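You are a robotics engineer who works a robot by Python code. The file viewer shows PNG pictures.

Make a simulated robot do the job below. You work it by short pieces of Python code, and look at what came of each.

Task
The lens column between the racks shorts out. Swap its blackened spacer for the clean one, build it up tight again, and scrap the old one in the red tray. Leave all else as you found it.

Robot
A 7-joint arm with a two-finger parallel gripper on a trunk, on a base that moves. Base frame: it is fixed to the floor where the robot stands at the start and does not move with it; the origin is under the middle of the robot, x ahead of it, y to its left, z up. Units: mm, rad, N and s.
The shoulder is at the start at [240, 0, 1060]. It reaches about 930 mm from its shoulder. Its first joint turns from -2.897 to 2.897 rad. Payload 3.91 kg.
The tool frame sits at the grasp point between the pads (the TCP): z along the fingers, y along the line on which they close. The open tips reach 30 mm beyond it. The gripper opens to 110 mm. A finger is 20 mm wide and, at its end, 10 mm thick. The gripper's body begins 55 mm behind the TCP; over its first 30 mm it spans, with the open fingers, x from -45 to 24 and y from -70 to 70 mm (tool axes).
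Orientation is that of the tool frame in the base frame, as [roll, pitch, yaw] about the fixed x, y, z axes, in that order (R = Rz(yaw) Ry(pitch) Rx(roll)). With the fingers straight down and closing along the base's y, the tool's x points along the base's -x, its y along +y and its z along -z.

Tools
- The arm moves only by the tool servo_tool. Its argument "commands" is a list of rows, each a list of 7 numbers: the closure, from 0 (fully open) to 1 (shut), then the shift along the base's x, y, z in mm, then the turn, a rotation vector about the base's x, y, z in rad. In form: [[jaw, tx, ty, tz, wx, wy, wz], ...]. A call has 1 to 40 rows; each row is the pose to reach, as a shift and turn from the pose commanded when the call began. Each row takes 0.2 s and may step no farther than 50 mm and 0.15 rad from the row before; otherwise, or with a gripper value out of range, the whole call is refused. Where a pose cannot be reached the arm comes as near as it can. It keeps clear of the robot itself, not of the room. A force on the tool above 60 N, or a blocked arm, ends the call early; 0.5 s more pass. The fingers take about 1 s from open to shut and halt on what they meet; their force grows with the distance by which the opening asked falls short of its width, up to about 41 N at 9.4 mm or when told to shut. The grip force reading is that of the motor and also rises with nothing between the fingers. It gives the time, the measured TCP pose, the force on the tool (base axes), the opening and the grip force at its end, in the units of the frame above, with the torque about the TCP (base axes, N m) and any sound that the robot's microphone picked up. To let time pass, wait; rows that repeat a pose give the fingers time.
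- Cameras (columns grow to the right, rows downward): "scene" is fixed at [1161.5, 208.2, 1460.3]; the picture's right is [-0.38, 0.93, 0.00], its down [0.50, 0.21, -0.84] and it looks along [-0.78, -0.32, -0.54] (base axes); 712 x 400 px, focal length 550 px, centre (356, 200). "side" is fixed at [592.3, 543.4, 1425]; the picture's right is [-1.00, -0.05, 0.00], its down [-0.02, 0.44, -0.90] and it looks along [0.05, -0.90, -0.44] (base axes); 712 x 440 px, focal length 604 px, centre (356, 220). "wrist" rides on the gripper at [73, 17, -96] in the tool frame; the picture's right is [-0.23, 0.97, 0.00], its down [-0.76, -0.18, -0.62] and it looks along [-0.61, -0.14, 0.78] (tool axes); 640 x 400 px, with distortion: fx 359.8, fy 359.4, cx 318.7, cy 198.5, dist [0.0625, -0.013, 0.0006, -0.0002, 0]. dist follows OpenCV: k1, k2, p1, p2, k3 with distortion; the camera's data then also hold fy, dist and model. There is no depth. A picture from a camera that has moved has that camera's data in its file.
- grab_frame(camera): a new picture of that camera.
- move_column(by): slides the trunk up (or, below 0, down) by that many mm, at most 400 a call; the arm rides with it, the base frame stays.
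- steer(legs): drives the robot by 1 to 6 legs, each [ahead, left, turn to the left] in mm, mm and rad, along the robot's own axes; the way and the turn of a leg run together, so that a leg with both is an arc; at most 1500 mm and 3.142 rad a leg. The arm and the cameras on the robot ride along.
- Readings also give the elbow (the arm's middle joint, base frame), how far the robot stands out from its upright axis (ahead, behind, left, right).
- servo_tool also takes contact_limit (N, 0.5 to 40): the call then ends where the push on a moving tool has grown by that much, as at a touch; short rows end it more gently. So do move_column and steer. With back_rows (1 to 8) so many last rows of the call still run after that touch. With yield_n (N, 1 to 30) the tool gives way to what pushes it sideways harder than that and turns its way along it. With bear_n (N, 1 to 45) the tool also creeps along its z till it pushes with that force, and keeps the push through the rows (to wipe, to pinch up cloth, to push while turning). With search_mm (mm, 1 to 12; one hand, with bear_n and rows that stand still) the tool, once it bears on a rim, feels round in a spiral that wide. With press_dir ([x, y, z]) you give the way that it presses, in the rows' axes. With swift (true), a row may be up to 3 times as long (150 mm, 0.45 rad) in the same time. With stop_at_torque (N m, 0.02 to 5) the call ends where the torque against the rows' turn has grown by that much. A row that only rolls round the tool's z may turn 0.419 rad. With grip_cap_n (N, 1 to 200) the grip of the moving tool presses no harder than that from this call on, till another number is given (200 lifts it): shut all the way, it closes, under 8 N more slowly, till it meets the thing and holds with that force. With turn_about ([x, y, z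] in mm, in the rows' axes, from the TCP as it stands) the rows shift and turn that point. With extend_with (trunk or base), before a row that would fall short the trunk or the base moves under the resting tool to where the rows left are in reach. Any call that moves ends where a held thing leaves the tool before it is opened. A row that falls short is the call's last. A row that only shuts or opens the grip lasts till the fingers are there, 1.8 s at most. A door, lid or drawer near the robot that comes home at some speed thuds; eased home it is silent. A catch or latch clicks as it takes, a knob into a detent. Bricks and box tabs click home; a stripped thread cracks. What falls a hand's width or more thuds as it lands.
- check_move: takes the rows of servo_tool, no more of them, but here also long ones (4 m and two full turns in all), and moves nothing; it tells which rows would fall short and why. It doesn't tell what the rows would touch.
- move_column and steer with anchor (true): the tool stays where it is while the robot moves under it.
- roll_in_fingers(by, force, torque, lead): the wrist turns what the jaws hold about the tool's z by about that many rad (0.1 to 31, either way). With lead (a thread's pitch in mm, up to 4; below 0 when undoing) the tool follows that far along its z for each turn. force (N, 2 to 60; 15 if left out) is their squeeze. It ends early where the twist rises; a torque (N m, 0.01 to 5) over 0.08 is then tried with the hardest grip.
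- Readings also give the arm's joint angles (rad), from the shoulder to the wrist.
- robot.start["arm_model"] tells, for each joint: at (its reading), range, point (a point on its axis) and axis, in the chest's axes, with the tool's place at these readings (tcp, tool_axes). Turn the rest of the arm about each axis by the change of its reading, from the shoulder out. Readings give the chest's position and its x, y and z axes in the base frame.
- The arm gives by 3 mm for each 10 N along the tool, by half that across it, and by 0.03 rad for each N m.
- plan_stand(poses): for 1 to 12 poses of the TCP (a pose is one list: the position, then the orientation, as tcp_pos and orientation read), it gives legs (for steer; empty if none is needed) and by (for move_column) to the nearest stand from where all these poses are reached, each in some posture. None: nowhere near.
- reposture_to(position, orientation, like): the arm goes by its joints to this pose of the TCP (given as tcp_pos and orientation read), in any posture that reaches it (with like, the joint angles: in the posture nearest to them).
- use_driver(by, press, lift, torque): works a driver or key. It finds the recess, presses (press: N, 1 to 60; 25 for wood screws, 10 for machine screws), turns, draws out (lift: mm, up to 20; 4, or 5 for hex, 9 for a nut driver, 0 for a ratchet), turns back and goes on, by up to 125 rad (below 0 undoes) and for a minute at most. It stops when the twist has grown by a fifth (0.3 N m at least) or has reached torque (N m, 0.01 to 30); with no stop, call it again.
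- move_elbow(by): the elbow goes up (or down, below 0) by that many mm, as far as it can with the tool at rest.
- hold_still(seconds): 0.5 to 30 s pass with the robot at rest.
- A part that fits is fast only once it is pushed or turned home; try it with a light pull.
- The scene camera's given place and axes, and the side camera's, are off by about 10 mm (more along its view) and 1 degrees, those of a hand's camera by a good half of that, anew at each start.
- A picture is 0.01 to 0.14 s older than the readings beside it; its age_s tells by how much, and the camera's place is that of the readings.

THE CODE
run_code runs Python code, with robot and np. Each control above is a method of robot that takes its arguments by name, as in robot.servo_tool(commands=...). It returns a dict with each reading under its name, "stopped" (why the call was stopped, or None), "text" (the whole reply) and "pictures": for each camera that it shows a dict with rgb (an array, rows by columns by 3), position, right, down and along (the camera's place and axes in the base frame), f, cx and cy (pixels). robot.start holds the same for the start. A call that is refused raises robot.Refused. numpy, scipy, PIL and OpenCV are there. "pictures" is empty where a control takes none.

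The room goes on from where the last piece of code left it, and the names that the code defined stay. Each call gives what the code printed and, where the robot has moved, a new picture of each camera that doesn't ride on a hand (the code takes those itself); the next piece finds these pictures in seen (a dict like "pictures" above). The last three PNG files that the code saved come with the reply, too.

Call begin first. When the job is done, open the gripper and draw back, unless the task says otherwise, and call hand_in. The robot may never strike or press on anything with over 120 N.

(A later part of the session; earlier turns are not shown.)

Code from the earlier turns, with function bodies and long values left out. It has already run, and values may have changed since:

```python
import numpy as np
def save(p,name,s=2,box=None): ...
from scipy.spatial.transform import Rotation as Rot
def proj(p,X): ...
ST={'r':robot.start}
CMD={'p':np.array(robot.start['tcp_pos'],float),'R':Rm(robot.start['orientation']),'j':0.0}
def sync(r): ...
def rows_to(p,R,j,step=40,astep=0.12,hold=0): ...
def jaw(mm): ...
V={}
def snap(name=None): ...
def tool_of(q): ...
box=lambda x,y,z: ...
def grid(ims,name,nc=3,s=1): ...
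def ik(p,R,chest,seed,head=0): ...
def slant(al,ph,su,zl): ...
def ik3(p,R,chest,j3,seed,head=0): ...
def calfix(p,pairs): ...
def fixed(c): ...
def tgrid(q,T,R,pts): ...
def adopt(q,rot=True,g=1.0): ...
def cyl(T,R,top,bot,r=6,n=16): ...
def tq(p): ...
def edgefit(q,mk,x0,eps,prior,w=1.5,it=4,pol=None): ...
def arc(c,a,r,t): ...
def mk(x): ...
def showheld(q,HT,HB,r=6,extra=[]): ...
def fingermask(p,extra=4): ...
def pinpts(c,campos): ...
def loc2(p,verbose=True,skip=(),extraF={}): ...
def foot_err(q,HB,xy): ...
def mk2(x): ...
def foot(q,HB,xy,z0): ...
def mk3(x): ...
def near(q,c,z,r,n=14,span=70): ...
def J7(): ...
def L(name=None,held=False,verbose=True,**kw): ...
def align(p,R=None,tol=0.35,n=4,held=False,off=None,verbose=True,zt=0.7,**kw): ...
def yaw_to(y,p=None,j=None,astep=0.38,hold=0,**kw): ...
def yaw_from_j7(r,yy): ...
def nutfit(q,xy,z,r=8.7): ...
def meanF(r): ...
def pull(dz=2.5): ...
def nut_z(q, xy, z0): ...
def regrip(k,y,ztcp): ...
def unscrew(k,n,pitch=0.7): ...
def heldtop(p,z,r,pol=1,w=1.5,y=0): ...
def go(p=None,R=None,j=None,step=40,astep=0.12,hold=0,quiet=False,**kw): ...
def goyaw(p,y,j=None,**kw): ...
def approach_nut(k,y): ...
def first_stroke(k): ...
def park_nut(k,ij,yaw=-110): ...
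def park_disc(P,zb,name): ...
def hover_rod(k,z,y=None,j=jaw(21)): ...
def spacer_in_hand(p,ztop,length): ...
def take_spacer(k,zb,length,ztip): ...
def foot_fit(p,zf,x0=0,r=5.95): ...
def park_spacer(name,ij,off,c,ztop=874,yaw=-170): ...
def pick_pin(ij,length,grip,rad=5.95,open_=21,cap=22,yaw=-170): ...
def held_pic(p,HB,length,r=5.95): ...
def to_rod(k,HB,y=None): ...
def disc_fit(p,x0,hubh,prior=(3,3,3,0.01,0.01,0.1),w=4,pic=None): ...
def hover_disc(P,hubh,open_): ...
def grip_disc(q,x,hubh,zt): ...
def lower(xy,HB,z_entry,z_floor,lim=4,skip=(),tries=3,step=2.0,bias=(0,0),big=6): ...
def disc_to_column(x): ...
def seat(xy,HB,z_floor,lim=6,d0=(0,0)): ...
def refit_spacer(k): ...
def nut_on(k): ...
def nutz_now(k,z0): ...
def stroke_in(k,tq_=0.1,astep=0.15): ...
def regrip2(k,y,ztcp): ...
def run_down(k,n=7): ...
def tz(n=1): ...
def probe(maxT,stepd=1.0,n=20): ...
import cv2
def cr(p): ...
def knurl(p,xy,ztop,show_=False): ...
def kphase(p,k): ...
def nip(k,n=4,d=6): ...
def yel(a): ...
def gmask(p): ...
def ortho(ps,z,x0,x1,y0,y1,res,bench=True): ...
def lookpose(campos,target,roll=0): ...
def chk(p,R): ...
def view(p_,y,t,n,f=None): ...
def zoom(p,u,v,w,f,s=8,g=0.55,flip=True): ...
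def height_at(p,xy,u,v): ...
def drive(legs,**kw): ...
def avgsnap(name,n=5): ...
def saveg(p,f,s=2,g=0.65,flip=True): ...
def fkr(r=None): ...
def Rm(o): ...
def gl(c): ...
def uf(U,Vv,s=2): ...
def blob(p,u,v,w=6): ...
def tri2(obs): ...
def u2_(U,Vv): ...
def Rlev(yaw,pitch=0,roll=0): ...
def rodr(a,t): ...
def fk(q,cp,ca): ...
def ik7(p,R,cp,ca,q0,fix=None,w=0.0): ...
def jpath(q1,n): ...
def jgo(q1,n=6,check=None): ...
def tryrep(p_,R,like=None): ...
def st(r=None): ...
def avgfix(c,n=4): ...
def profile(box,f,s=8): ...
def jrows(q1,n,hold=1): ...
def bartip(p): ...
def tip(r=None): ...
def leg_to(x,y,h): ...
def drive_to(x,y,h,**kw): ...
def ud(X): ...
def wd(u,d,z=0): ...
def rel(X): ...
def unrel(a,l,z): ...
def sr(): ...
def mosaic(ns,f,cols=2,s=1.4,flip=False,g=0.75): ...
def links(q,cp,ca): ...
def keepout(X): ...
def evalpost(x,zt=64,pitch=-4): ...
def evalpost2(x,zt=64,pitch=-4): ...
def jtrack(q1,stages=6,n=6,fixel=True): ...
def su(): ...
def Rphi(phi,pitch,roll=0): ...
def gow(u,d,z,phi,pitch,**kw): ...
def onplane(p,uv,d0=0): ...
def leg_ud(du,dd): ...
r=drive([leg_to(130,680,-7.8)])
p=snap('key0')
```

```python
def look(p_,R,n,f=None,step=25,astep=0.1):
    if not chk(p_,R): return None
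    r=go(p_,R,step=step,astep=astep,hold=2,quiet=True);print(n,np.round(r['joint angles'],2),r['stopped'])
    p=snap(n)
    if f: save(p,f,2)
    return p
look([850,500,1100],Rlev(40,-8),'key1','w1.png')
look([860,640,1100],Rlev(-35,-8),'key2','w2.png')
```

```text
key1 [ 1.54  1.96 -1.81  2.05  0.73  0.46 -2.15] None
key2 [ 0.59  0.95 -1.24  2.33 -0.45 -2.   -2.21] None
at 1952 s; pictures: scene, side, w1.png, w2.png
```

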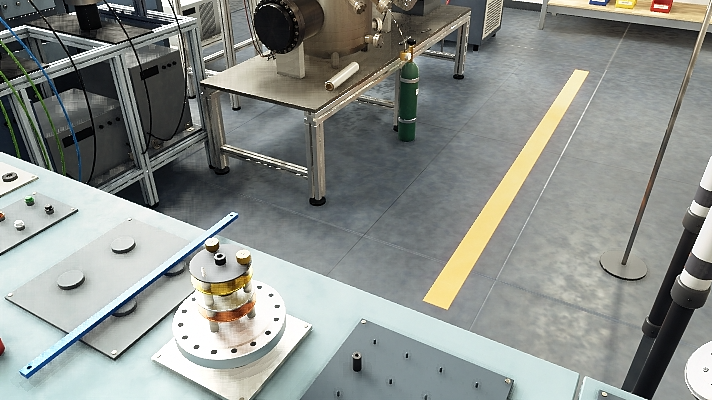

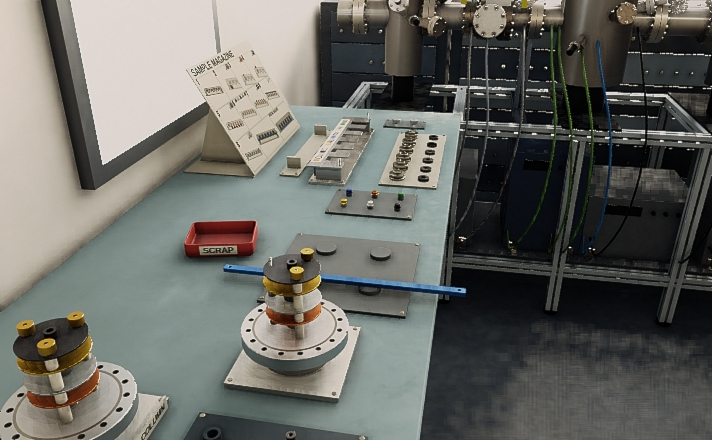

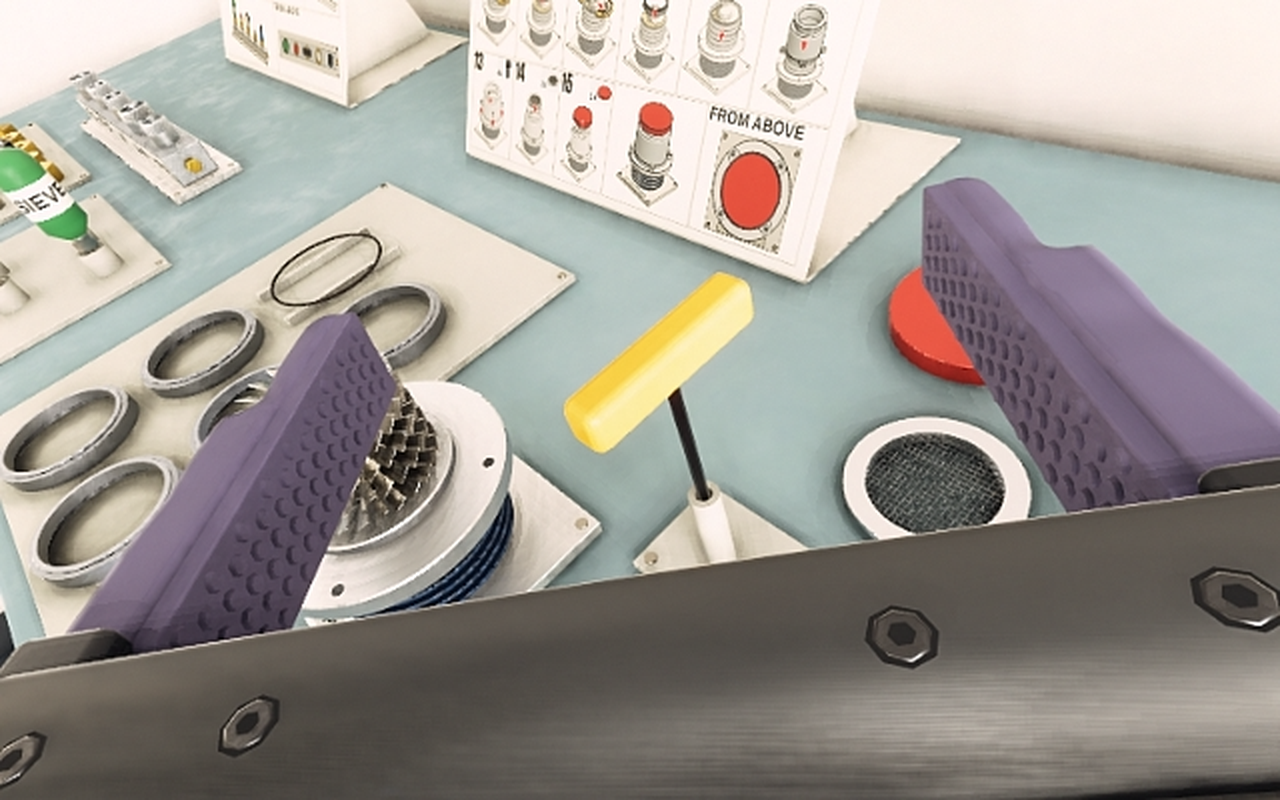

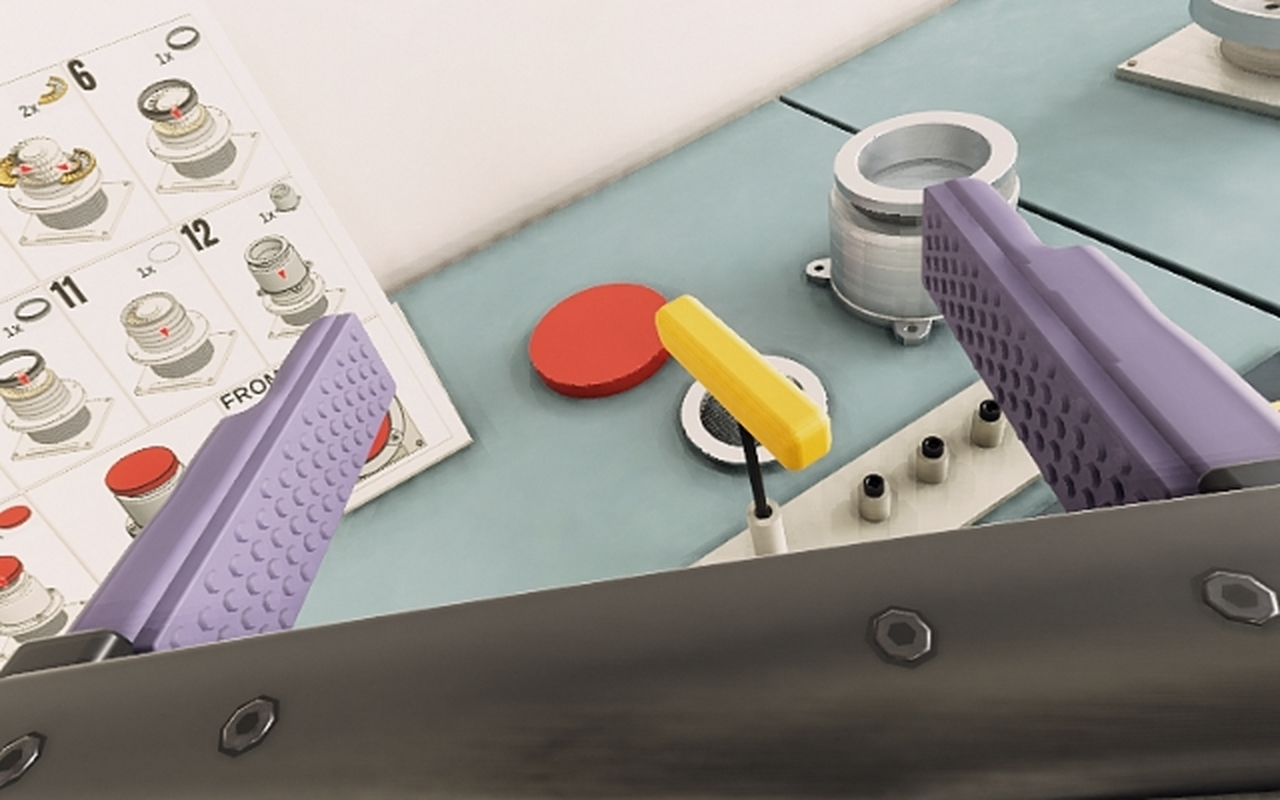

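```python
from scipy.optimize import least_squares
def ymask(p,uv,smin=70):
    hsv=cv2.cvtColor(p['rgb'],cv2.COLOR_RGB2HSV);m=((hsv[...,0]>15)&(hsv[...,0]<36)&(hsv[...,1]>smin)&(hsv[...,2]>90)).astype(np.uint8)
    n,lab=cv2.connectedComponents(m);return lab==lab[int(uv[1]),int(uv[0])]
ANG=np.radians(np.arange(0,360,10));DIRS=np.stack([np.cos(ANG),np.sin(ANG)],1)
def supp(m):
    v,u=np.nonzero(m);return (np.stack([u,v],1)@DIRS.T).max(0)+0.2
def boxsupp(p,c,R,dim,rr):
    S=np.array([[i,j,k] for i in(-1,1) for j in(-1,1) for k in(-1,1)])*(np.array(dim)/2-rr)
    X=c+R.apply(S);uv=np.array([proj(p,x) for x in X]);rad=rr*p['f']/((X-p['position'])@p['along'])
    return (uv@DIRS.T+rad[:,None]).max(0)
obs=[(V['key0'],(350,170)),(V['key1'],(330,180)),(V['key2'],(375,190))]
SP=[supp(ymask(p,uv)) for p,uv in obs]
def res(x): return np.concatenate([boxsupp(p,x[:3],Rot.from_euler('z',x[3]),x[4:7],x[7])-s for (p,_),s in zip(obs,SP)])
s=least_squares(res,[900,570,1000,-0.13,80,14,20,3]);print(s.x.round(2),np.degrees(s.x[3]),np.abs(s.fun).mean())
print('mouth',tri2([(V['key0'],(722/2,429/2)),(V['key1'],(704/2,495/2)),(V['key2'],(764/2,512/2))]))
print('rotor',tri2([(V['key0'],(423/2,590/2)),(V['l0'],(660/2,243/2))]))
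print('housing',tri2([(V['key0'],(1054/2,158/2)),(V['key2'],(925/2,160/2))]))
for (p,uv),f in zip(obs[1:],['a1.png','a2.png']): zoom(p,uv[0]+10,uv[1]+30,75,f,s=7,g=1,flip=False)
```

```text
[ 925.47  573.82 1006.55   -0.12   85.02   17.19   22.32    5.71] -7.150439538783504 0.620598339323755
mouth (array([925.3, 571.8, 920.5]), [array([-0.4,  0.1]), array([ 0.3, -0.3]), array([0.5, 0.1])])
rotor (array([849.5, 715.6, 992.5]), [array([-0.3,  0.3]), array([ 0.1, -0. ])])
housing (array([1023.2,  348. ,  943. ]), [array([0.2, 0.7]), array([-0.5, -0.5])])
at 1952 s; pictures: a1.png, a2.png
```

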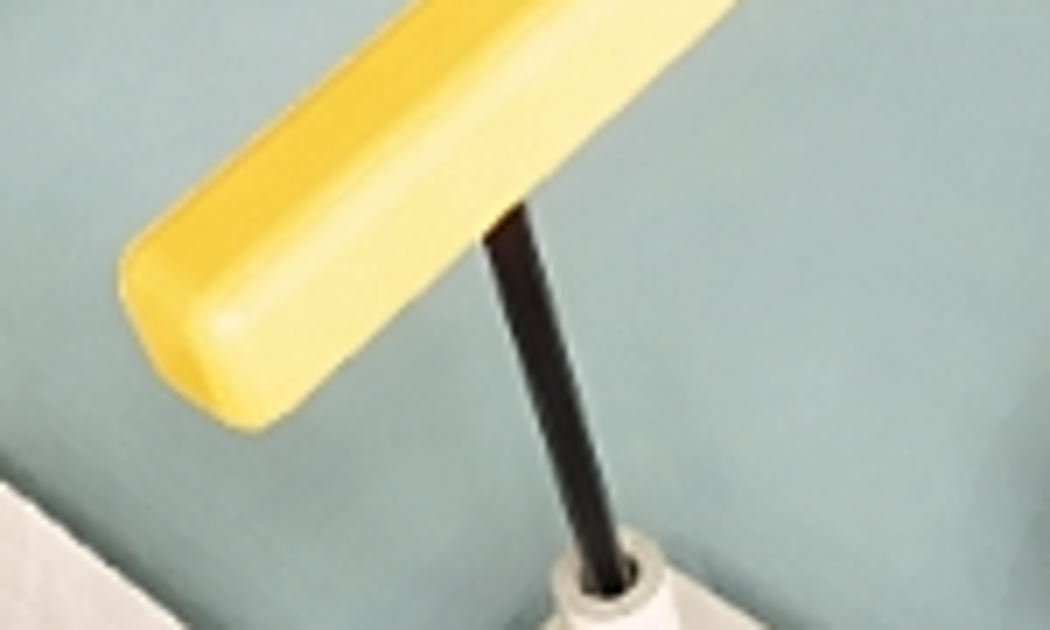

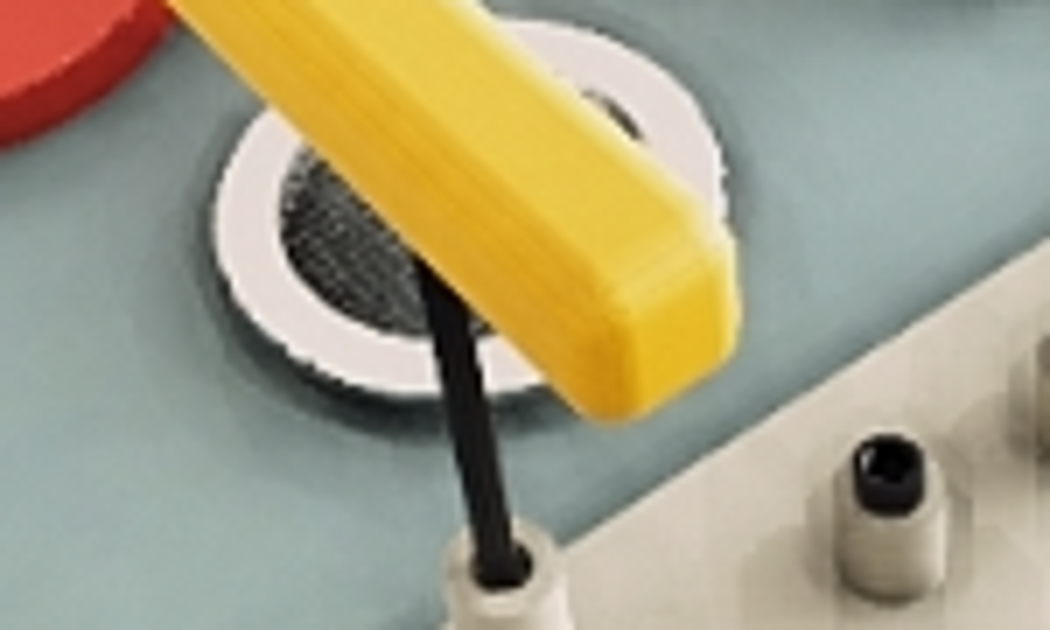

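```python
KH=np.array([925.5,573.8,1006.5]);KY=-7.2;KM=np.array([925.3,571.8,920.5]);KBASE=list(ST['r']['robot x, y, heading'])
RK=Rlev(KY-90,-125);ZK=RK.apply([0,0,1]);print(ZK,RK.apply([1,0,0]))
ok=True
for p_,R in [([860,580,1160],Rlev(-7.8,-45)),([880,560,1150],Rlev(-7.8,-88)),([900,550,1140],Rlev(KY-90,-90)),(KH-ZK*110,RK),(KH-ZK*64,RK)]:
    if not chk(p_,R): ok=False;break
    r=go(p_,R,step=20,astep=0.1,hold=1,quiet=True);st()
    if r['stopped']: break
p=snap('key3');save(p,'w1.png',2)
```

```text
[ 0.07188819  0.56905361 -0.81915204] [-0.10266697 -0.81269279 -0.57357644]
would fall short: row 4, 5, 6, 7 (row 4: joint 6, 7 at its end (1 is at the shoulder); short by 4.0 mm and 0.035 rad; another posture of the arm reaches the last pose; with extend_with the robot looks for a place from which the rows are in reach)
at 1952 s; pictures: scene, side, w1.png
```

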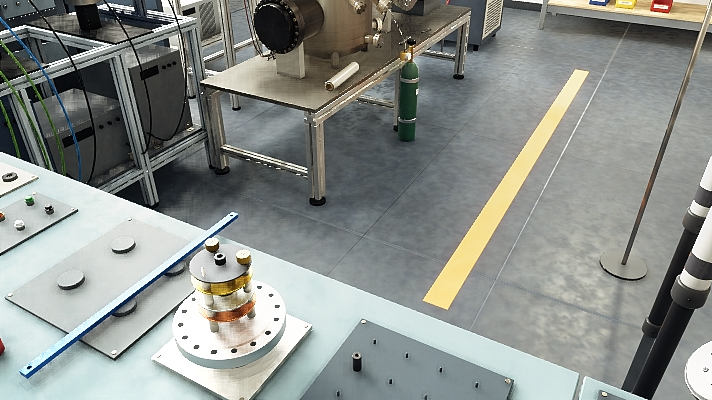

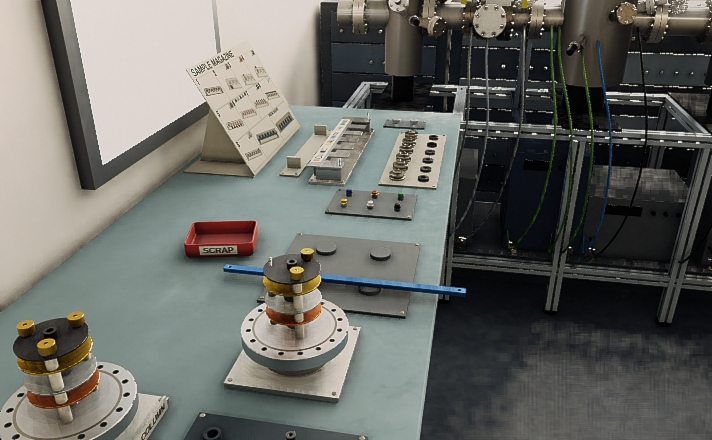

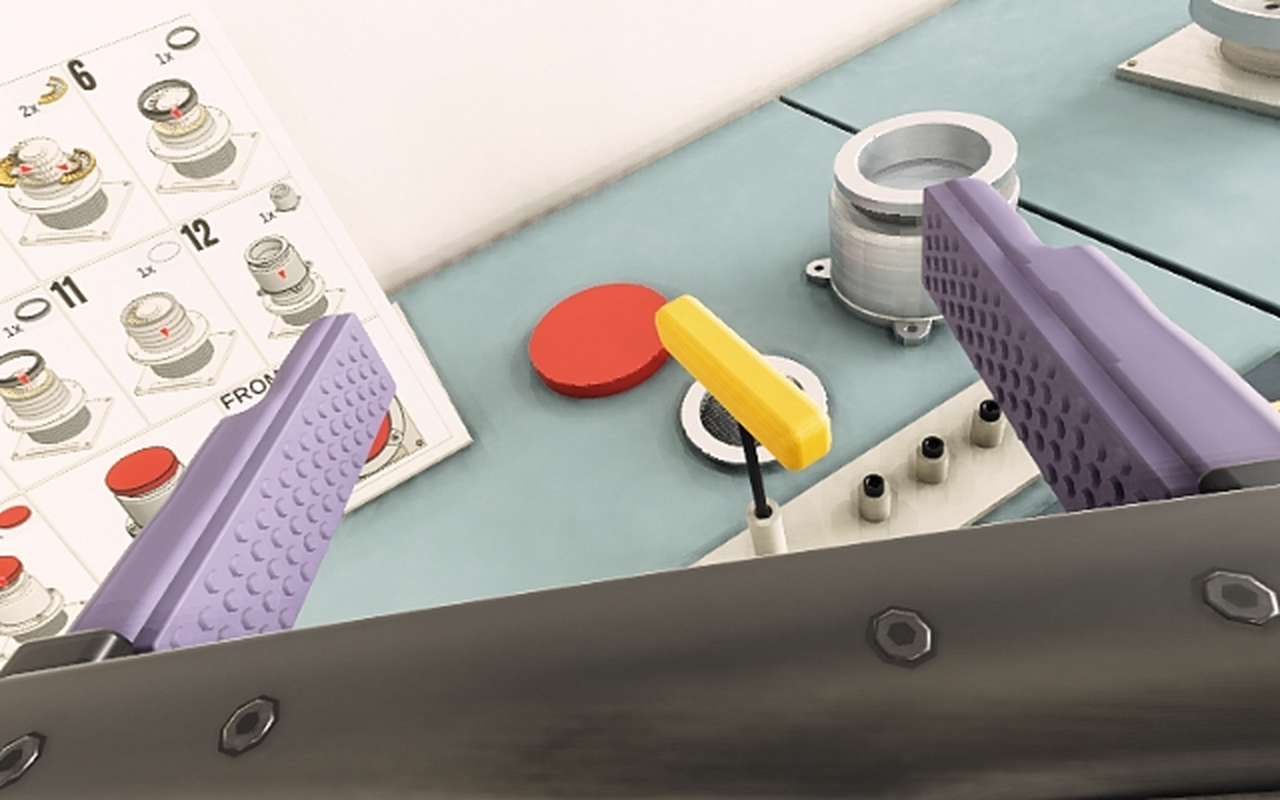

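```python
def path(lst,step=20,astep=0.1,show=st):
    for p_,R in lst:
        if not chk(p_,R): return False
        r=go(p_,R,step=step,astep=astep,hold=1,quiet=True);show()
        if r['stopped']: return False
    return True
ok=path([([850,550,1170],Rlev(5,-12)),([860,550,1160],Rlev(5,-50)),([880,550,1150],Rlev(-7.8,-88)),([900,550,1140],Rlev(KY-90,-90)),(KH-ZK*110,RK),(KH-ZK*64,RK)])
p=snap('key3');save(p,'w1.png',2)
```

```text
STOP: stopped in row 2: the arm was blocked (forearm on something outside);  F [-0.3, 0.0, -0.3] None open 108.1
tcp [861.6, 639.2, 1104.3] q [ 0.62  1.   -1.26  2.33 -0.41 -2.01 -2.17] elbow [611. 460. 936.] wrist [ 693.  754. 1130.] chest z 1121.4 stopped in row 2: the arm was blocked (forearm on something outside); the commanded pose is now the measured one
at 1954 s; hardest press of base, trunk or arm so far: 47 N; pictures: scene, side, w1.png
```

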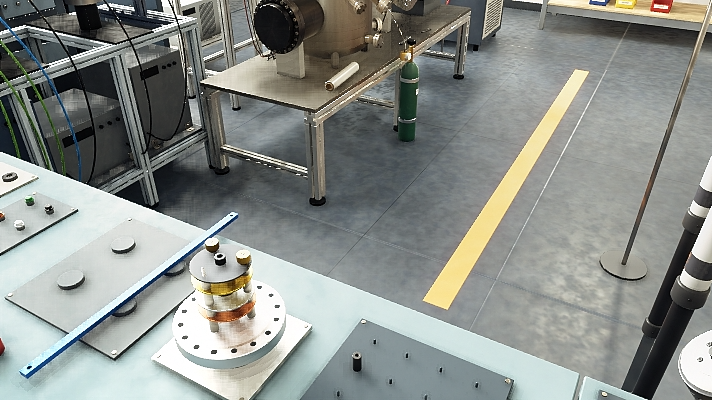

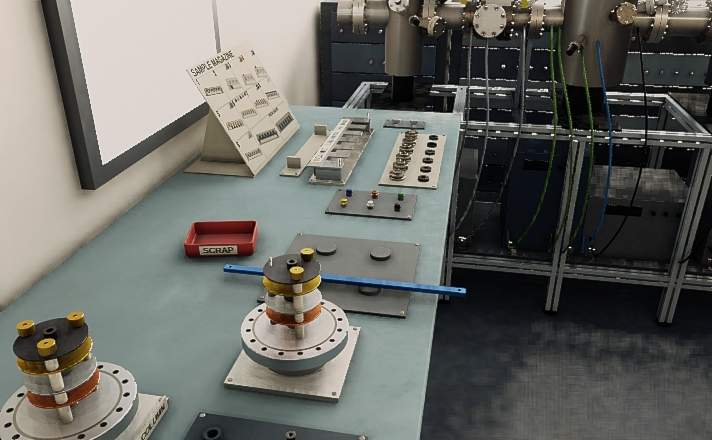

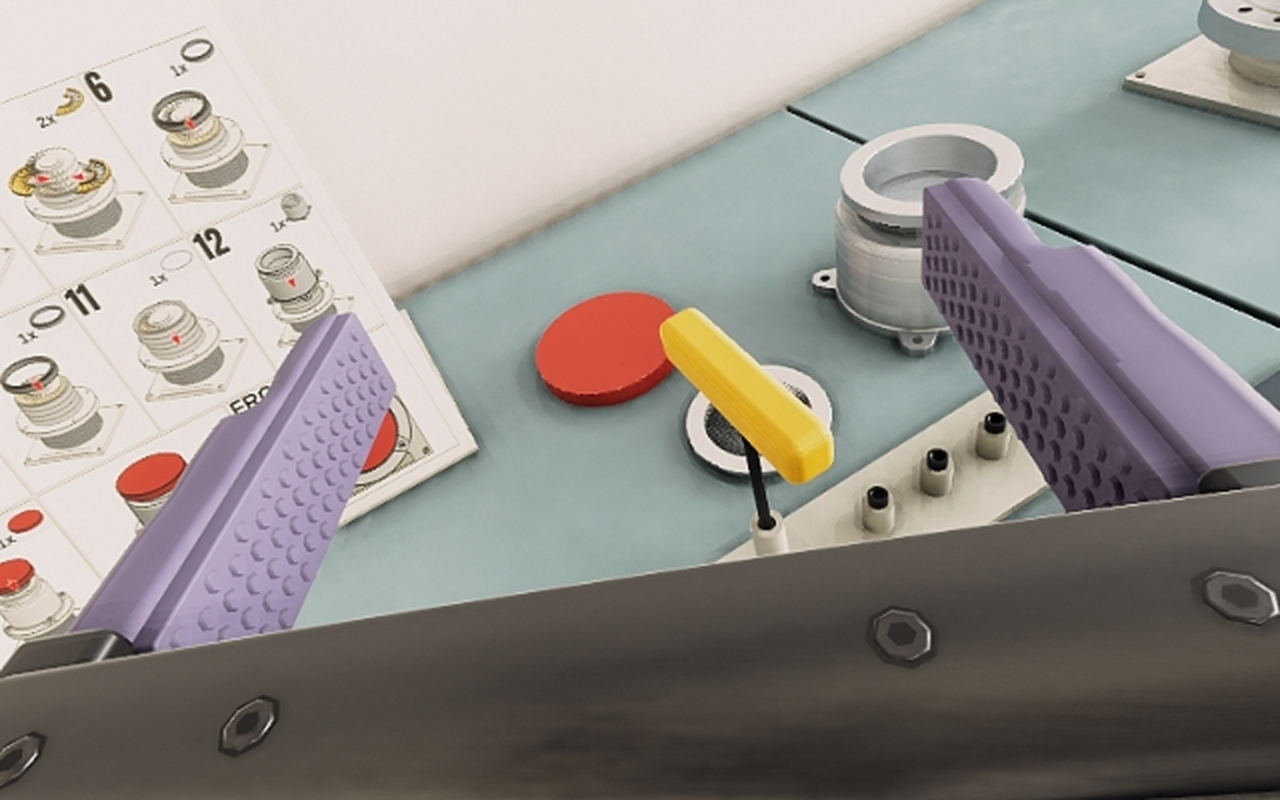

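```python
r=robot.move_elbow(by=120.);sync(r);st()
if not r['stopped']:
    r=robot.move_elbow(by=120.);sync(r);st()
print(r['text'])
```

```text
tcp [861.6, 639.3, 1104.5] q [ 0.62  1.   -1.26  2.33 -0.41 -2.01 -2.17] elbow [611. 460. 936.] wrist [ 693.  754. 1131.] chest z 1121.6  ['out of reach, approached as far as the arm can: row 1']
tcp [861.6, 639.3, 1104.6] q [ 0.62  1.   -1.26  2.33 -0.41 -2.01 -2.17] elbow [611. 460. 936.] wrist [ 693.  754. 1131.] chest z 1121.6  ['out of reach, approached as far as the arm can: row 1']
clock: 1954.7
tcp_pos: [861.6, 639.3, 1104.6]
orientation: [-3.124, -1.443, -0.618]
contact_force: [-0.7, 0.3, 0.3]
ft_torque: [0.01, 0.0, -0.01]
opening: 108.1
gripper_force: 0.1
joint angles: [0.616, 1.0, -1.257, 2.332, -0.407, -2.009, -2.168]
elbow: [613.0, 460.3, 935.3]
out of reach, approached as far as the arm can: row 1
trunk travel left (down, up): [-636.0, 46.0]
robot x, y, heading: [125.3, 680.2, -0.132]
stands out: [792.0, 340.0, 340.0, 340.0]
chest position: [262.9, 659.4, 1121.6]
chest axes: [[0.991, -0.1337, 0.0], [0.1337, 0.991, 0.0], [0.0, 0.0, 1.0]]
hardest press of base, trunk or arm so far: 47 N
stops so far: 4
at 1955 s; hardest press of base, trunk or arm so far: 47 N; pictures: scene, side
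```

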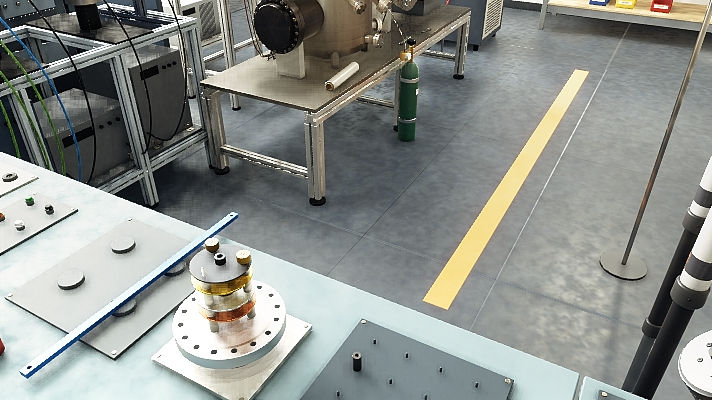

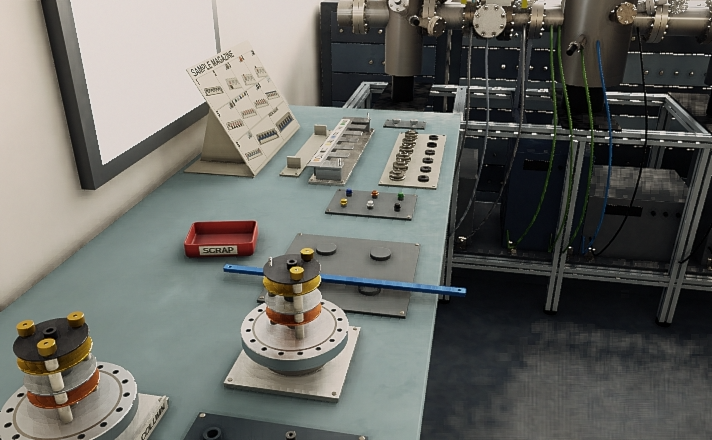

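```python
r=robot.move_column(by=40.);sync(r);st()
r=drive([[-330,0,0]]);st()
```

```text
tcp [860.6, 637.4, 1143.0] q [ 0.62  1.   -1.25  2.33 -0.4  -2.01 -2.17] elbow [611. 460. 976.] wrist [ 693.  754. 1171.] chest z 1161.1  
base [-204.9, 720.9, -0.126] tcp [526.7, 685.7, 1143.5] elbow [278.9, 507.8, 977.7] stop None
tcp [526.7, 685.7, 1143.5] q [ 0.62  1.   -1.25  2.33 -0.4  -2.01 -2.17] elbow [278. 507. 977.] wrist [ 359.  801. 1172.] chest z 1162.3
at 1958 s; hardest press of base, trunk or arm so far: 47 N; pictures: scene, side
```

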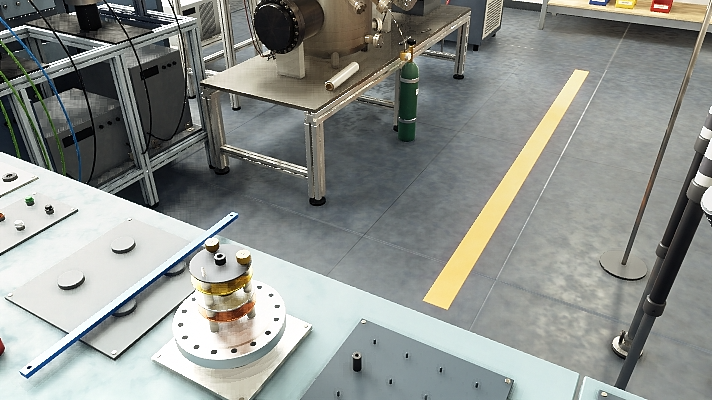

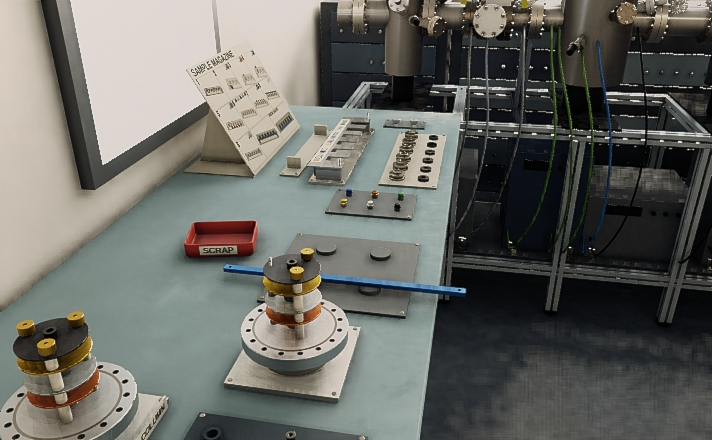

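```python
def epath(lst,step=20,astep=0.1,zmin=1100,seg=3,**kw):
    """move in short pieces and keep the elbow high"""
    for p_,R in lst:
        p_=np.array(p_,float)
        if not chk(p_,R): return False
        p0=CMD['p'].copy();R0=CMD['R'];rv=(R*R0.inv()).as_rotvec()
        n=max(1,int(np.ceil(max(np.linalg.norm(p_-p0)/(step*seg),np.linalg.norm(rv)/(astep*seg)))))
        for i in range(1,n+1):
            r=go(p0+(p_-p0)*i/n,Rot.from_rotvec(rv*i/n)*R0,step=step,astep=astep,hold=1 if i==n else 0,quiet=True,**kw)
            if r['stopped']: st();return False
            if r['elbow'][2]<zmin:
                r=robot.move_elbow(by=float(zmin+50-r['elbow'][2]));ST['r']=r
                if r['elbow'][2]<zmin-40: print('elbow low');st();return False
        st()
    return True
ok=epath([(unrel(760,-40,1180),Rlev(0,-12))],zmin=900)
r=robot.move_elbow(by=float(1220-ST['r']['elbow'][2]));ST['r']=r;st()
ok=epath([([560,560,1130],Rlev(-20,-15))])
p=snap('tray1');save(p,'w1.png',2)
```

```text
tcp [544.3, 586.3, 1181.3] q [ 1.1   0.94 -0.99  2.36  0.53 -1.3  -2.57] elbow [158. 417. 967.] wrist [ 344.  586. 1226.] chest z 1162.3  
tcp [544.2, 585.7, 1179.9] q [ 1.39  1.72 -1.43  2.36  0.48 -0.87 -1.75] elbow [  81.  339. 1221.] wrist [ 344.  586. 1226.] chest z 1162.5  
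tcp [559.9, 561.8, 1130.8] q [ 1.21  1.68 -1.55  2.32  0.35 -1.32 -1.58] elbow [ 144.  351. 1201.] wrist [ 374.  630. 1185.] chest z 1162.5
at 1966 s; hardest press of base, trunk or arm so far: 47 N; pictures: scene, side, w1.png
```

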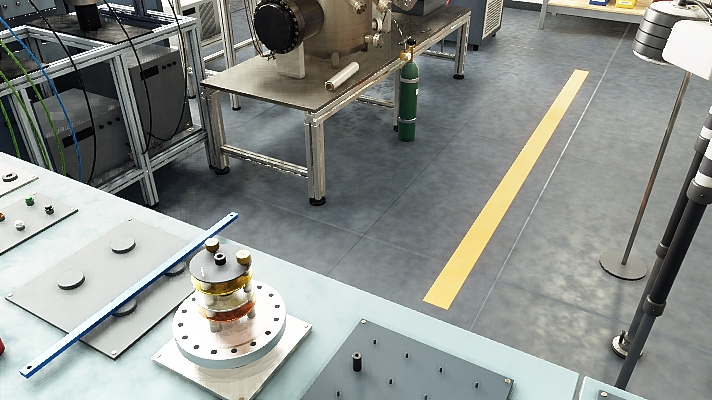

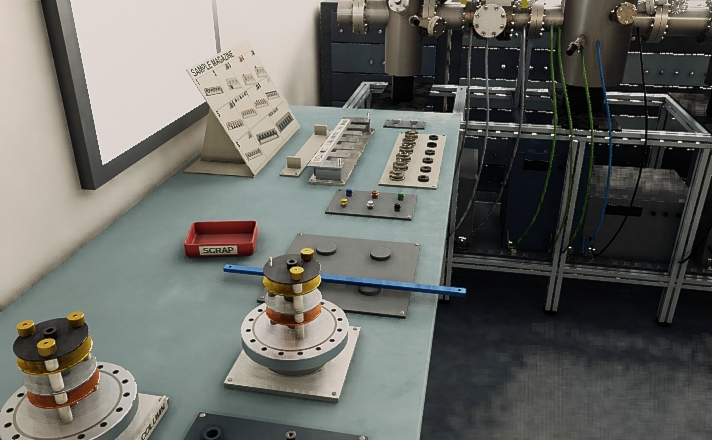

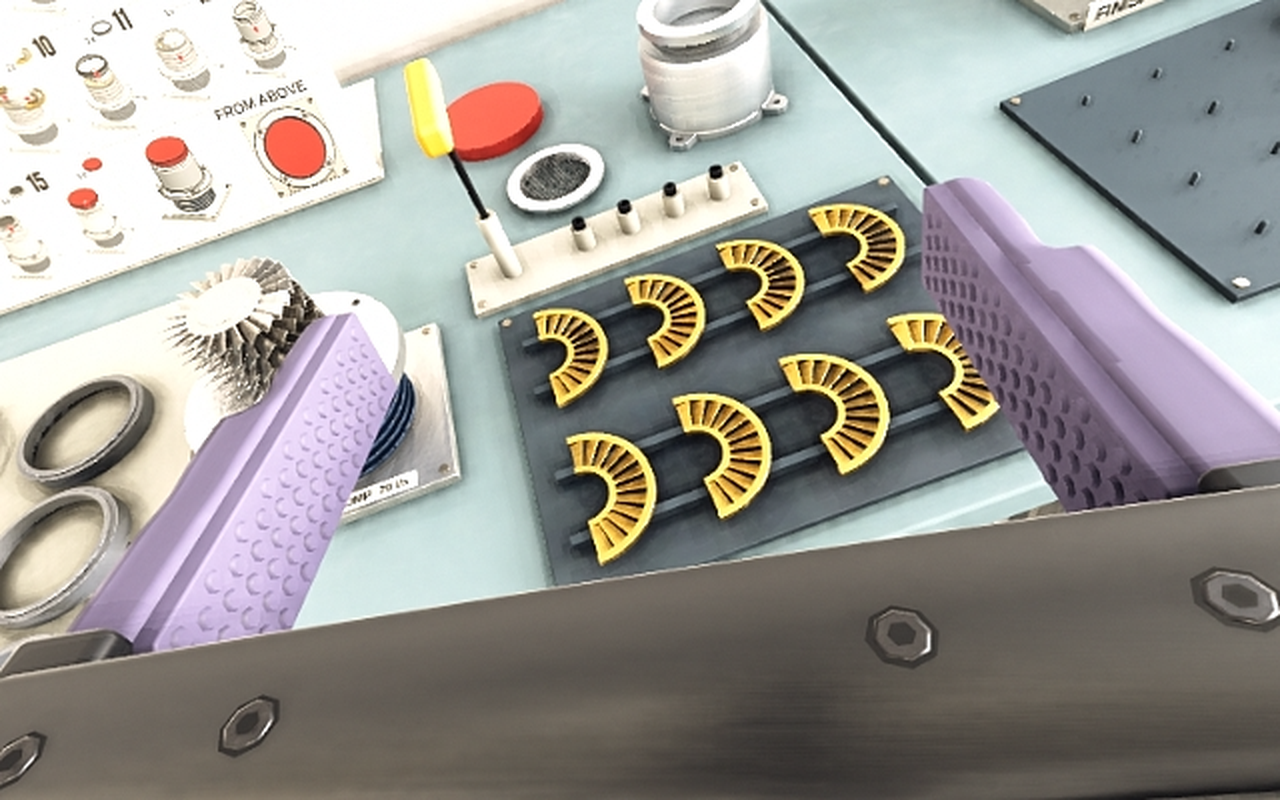

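```python
ok=epath([(unrel(780,0,1170),Rlev(-3,-20)),(unrel(780,0,1160),Rlev(-3,-55)),(unrel(780,0,1150),Rlev(-7.8,-88)),(unrel(780,-30,1140),Rlev(KY-90,-90)),(unrel(800,-60,1120),RK)],zmin=1130)
print(ok)
```

```text
tcp [569.7, 623.8, 1170.3] q [ 1.21  1.76 -1.41  2.29  0.65 -1.05 -1.77] elbow [ 144.  357. 1236.] wrist [ 377.  634. 1243.] chest z 1162.4  
tcp [569.7, 622.7, 1162.3] q [ 1.07  1.91 -1.33  1.96  1.5  -1.26 -2.22] elbow [ 183.  390. 1286.] wrist [ 452.  628. 1330.] chest z 1160.2  
tcp [568.4, 624.0, 1150.7] q [ 0.8   1.89 -1.4   1.52  1.86 -1.72 -2.37] elbow [ 260.  441. 1282.] wrist [ 562.  625. 1355.] chest z 1162.4  
tcp [565.9, 592.2, 1140.2] q [ 0.85  1.94 -1.48  1.5   1.93 -1.67 -0.89] elbow [ 244.  434. 1295.] wrist [ 565.  592. 1346.] chest z 1161.9  
tcp [583.1, 560.9, 1120.3] q [ 0.97  1.64 -1.32  1.34  2.15 -1.57 -1.12] elbow [ 223.  389. 1196.] wrist [ 568.  443. 1287.] chest z 1162.1  
True
at 1983 s; hardest press of base, trunk or arm so far: 47 N; pictures: scene, side
```

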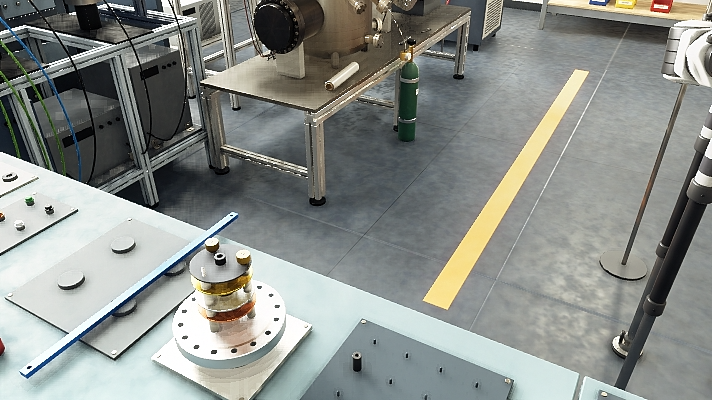

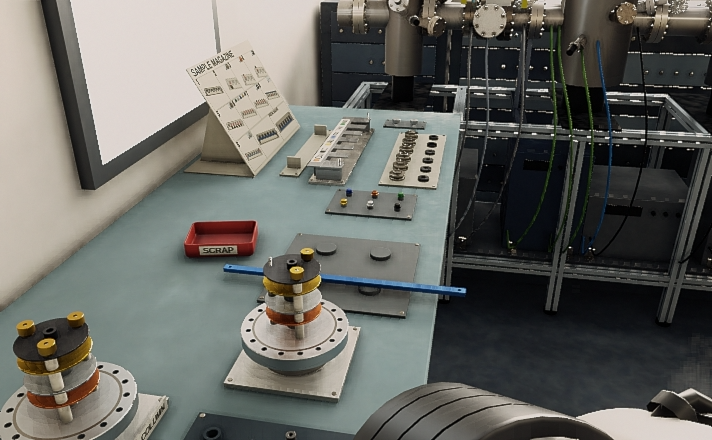

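```python
r=drive([leg_to(125,680,-7.6)]);st()
ok=epath([(KH-ZK*90,RK)],zmin=1130)
p=snap('key3');uv=proj(p,KH);print(uv)
m=ymask(p,uv);print((supp(m)-boxsupp(p,KH,Rot.from_euler('z',KY,degrees=True),(85,17.2,22.3),5.7)).round(1))
save(p,'w1.png',2)
```

```text
base [121.4, 677.2, -0.137] tcp [913.0, 515.2, 1121.7] elbow [552.0, 344.7, 1196.3] stop None
tcp [913.0, 515.2, 1121.7] q [ 0.97  1.64 -1.32  1.34  2.15 -1.57 -1.12] elbow [ 553.  344. 1197.] wrist [ 899.  398. 1289.] chest z 1163.0  
tcp [919.3, 523.2, 1076.6] q [ 0.96  1.59 -1.37  1.37  2.11 -1.51 -1.13] elbow [ 555.  344. 1176.] wrist [ 905.  406. 1247.] chest z 1163.3  
[317.78821236  94.09594063]
[238.7 288.8 329.6 360.  379.1 386.4 381.6 364.9 330.9 268.4 308.5 338.8
 358.6 367.1 364.2 348.8 322.5 286.  239.  252.2 257.3 254.4 243.4 224.7
 198.8 166.6 120.4  54.5  97.5 137.3 172.6 202.2 225.5 241.5 249.9 249.4]
at 1987 s; hardest press of base, trunk or arm so far: 47 N; pictures: scene, side, w1.png
```

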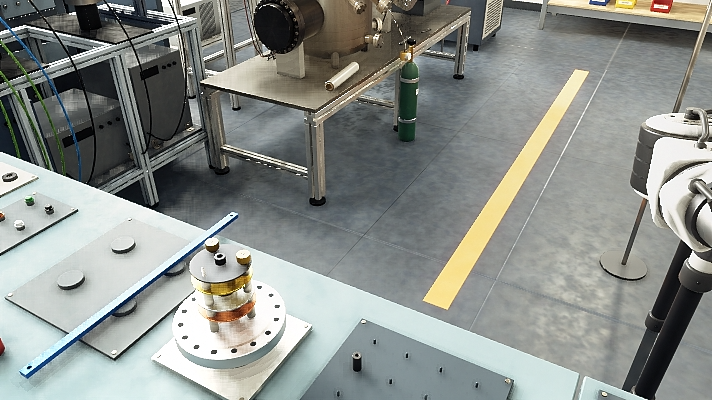

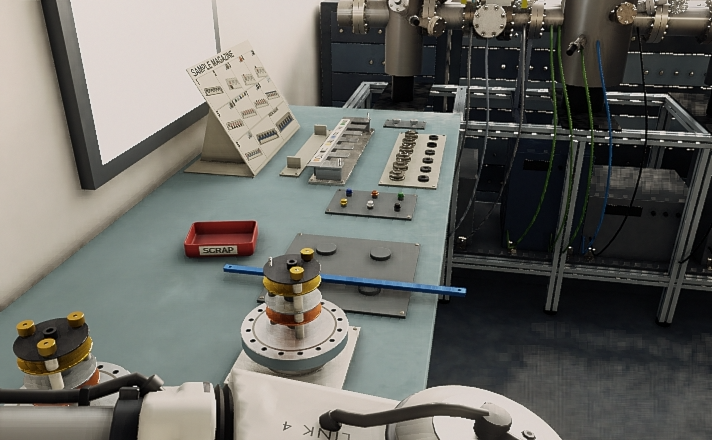

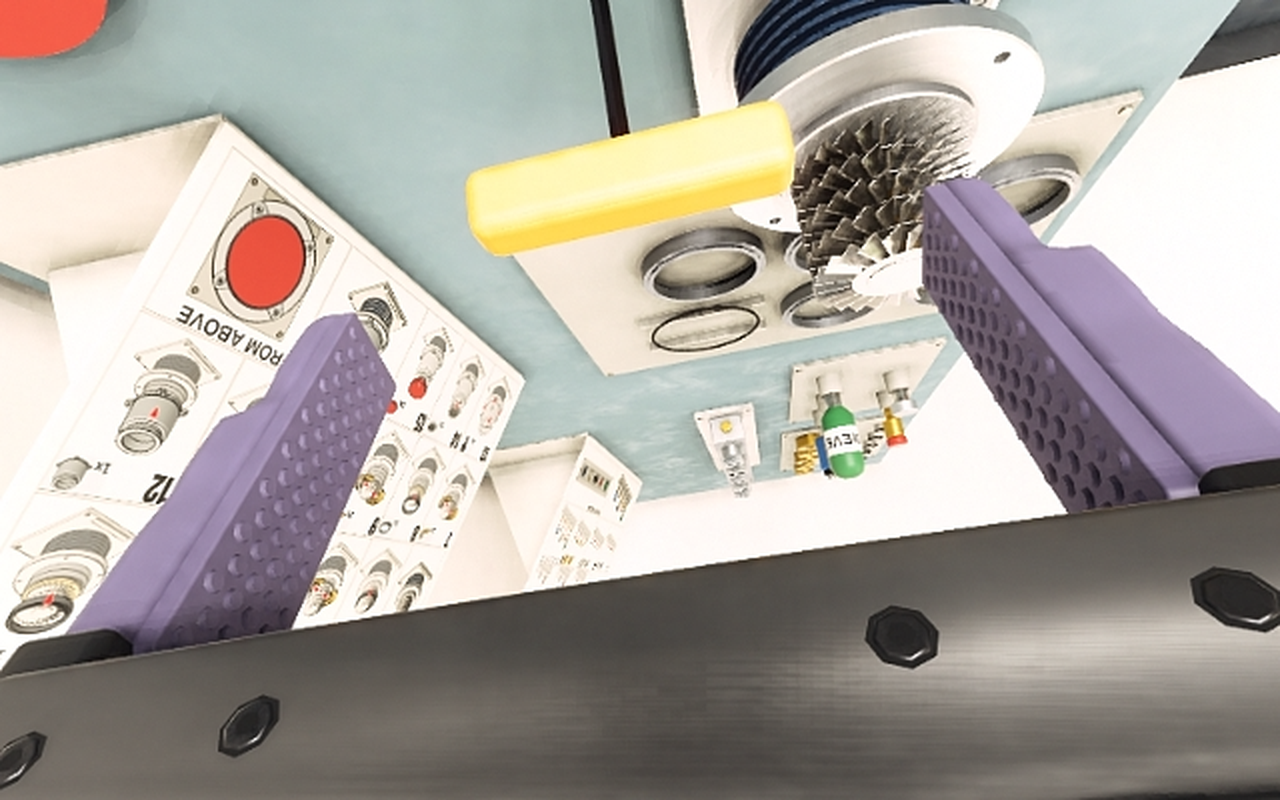

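```python
def kfit(views,c0,R0,free='xyzw',smin=55):
    SP=[]
    for p in views:
        a=p['rgb'].astype(int);m=((a[...,0]-a[...,2]>smin)&(a[...,1]-a[...,2]>smin*0.7)&(a[...,1]>0.6*a[...,0])).astype(np.uint8)
        m=cv2.morphologyEx(m,cv2.MORPH_CLOSE,np.ones((5,5),np.uint8))
        n,lab,stats,cen=cv2.connectedComponentsWithStats(m);uv=proj(p,c0)
        i=1+np.argmax([stats[k,4]/(1+(np.linalg.norm(cen[k]-uv)/30)**2) for k in range(1,n)]);SP.append(supp(lab==i))
    f=lambda x:np.concatenate([boxsupp(p,x[:3],Rot.from_euler('z',x[3])*R0,(85,17.2,22.3),5.7)-s for p,s in zip(views,SP)])
    s=least_squares(f,[*c0,0]);return s.x[:3].round(1),round(np.degrees(s.x[3]),1),np.abs(s.fun).mean().round(2)
print(kfit([V['key3']],KH,Rot.from_euler('z',KY,degrees=True),smin=42))
r=go(KH-ZK*55,RK,step=12,hold=2,quiet=True);st();p=snap('key4')
print(kfit([V['key4']],KH,Rot.from_euler('z',KY,degrees=True),smin=42),kfit([V['key3'],V['key4']],KH,Rot.from_euler('z',KY,degrees=True),smin=42))
save(p,'w1.png',2)
```

```text
(array([ 926.3,  568.6, 1006.8]), np.float64(-0.0), np.float64(0.31))
tcp [922.3, 542.4, 1049.6] q [ 0.95  1.54 -1.4   1.41  2.06 -1.46 -1.1 ] elbow [ 560.  347. 1159.] wrist [ 908.  425. 1218.] chest z 1163.3  
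(array([ 925.5,  569.8, 1006.3]), np.float64(-0.2), np.float64(0.38)) (array([ 925.8,  569.4, 1006.4]), np.float64(-0.0), np.float64(0.77))
at 1988 s; hardest press of base, trunk or arm so far: 47 N; pictures: scene, side, w1.png
```

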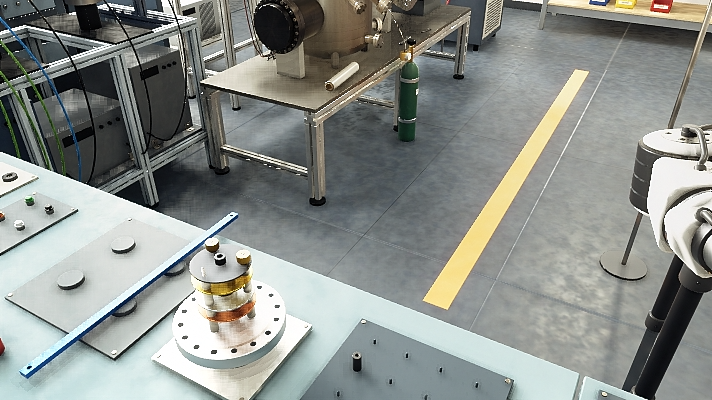

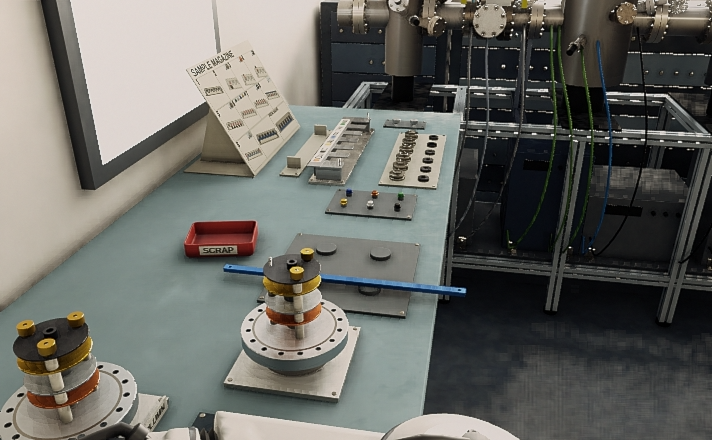

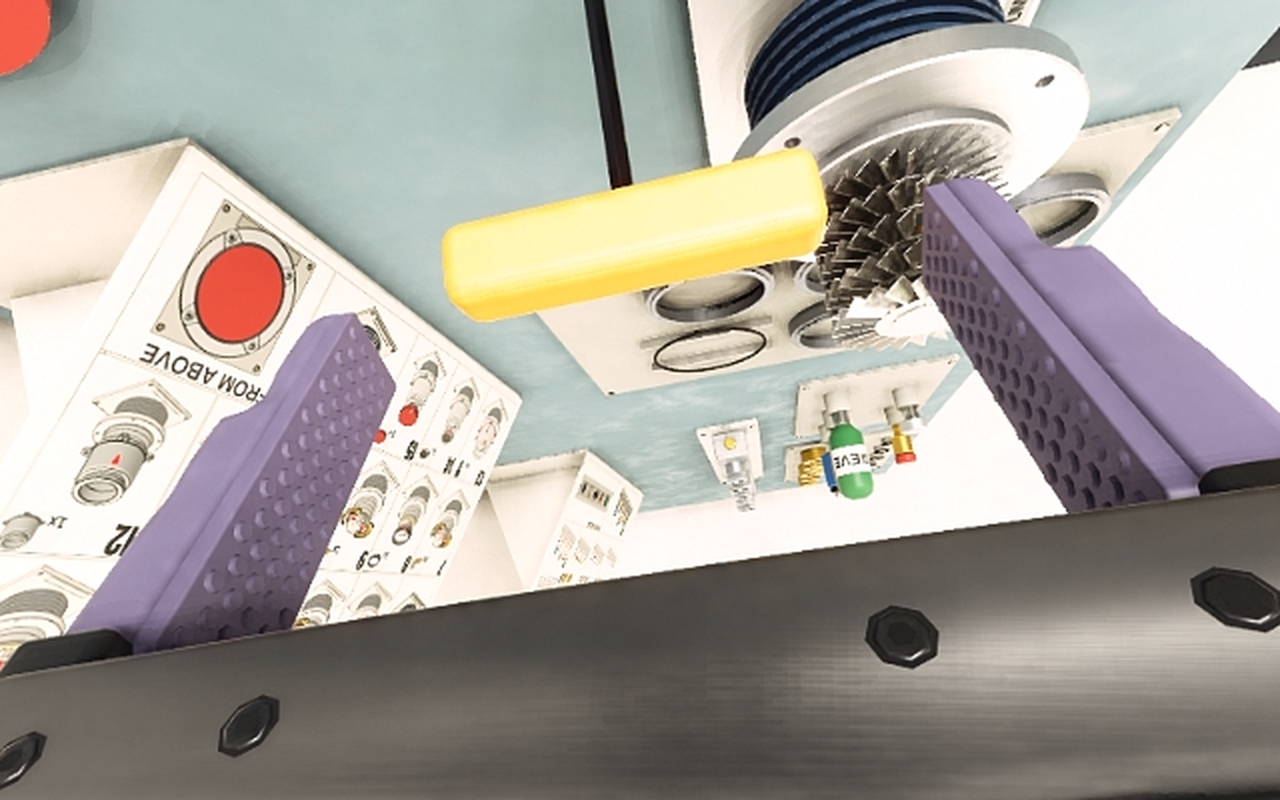

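```python
KH2=np.array([925.3,570.0,1006.4]);KBASE2=list(ST['r']['robot x, y, heading'])
r=go(KH2-ZK*16+[0,0,1.5],RK,step=8,hold=2,quiet=True,contact_limit=6);st()
if not r['stopped']:
    r=go(j=jaw(92),hold=2,quiet=True)
    r=go(j=1.0,hold=3,quiet=True,grip_cap_n=20);print(r['opening'],r['gripper_force'],r['contact_force'],r['ft_torque'])
    KPICK=(np.array(r['tcp_pos']),CMD['p'].copy(),np.array(r['orientation']))
    p=snap('key5');print(kfit([p],KH2,Rot.from_euler('z',KY,degrees=True),smin=42))
    r=go(CMD['p']+[0,0,75],step=5,hold=2,quiet=True,contact_limit=6);st();print(r['opening'],r['contact_force'],r.get('mean force'))
    p=snap('key6');save(p,'w1.png',2)
```

```text
tcp [924.7, 559.7, 1019.3] q [ 0.94  1.5  -1.43  1.44  2.02 -1.41 -1.09] elbow [ 562.  351. 1145.] wrist [ 908.  444. 1188.] chest z 1166.2  
83.3 18.8 [-0.8, -0.9, 0.2] [-0.04, -0.03, -0.01]
(array([ 925. ,  570.3, 1006.6]), np.float64(0.9), np.float64(0.53))
tcp [925.6, 560.4, 1094.3] q [ 0.92  1.62 -1.36  1.4   2.12 -1.48 -1.05] elbow [ 568.  354. 1184.] wrist [ 910.  442. 1262.] chest z 1159.3  
83.3 [-0.6, -0.2, -0.7] [0.04, 0.12, -0.27]
at 1996 s; hardest press of base, trunk or arm so far: 47 N; pictures: scene, side, w1.png
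```

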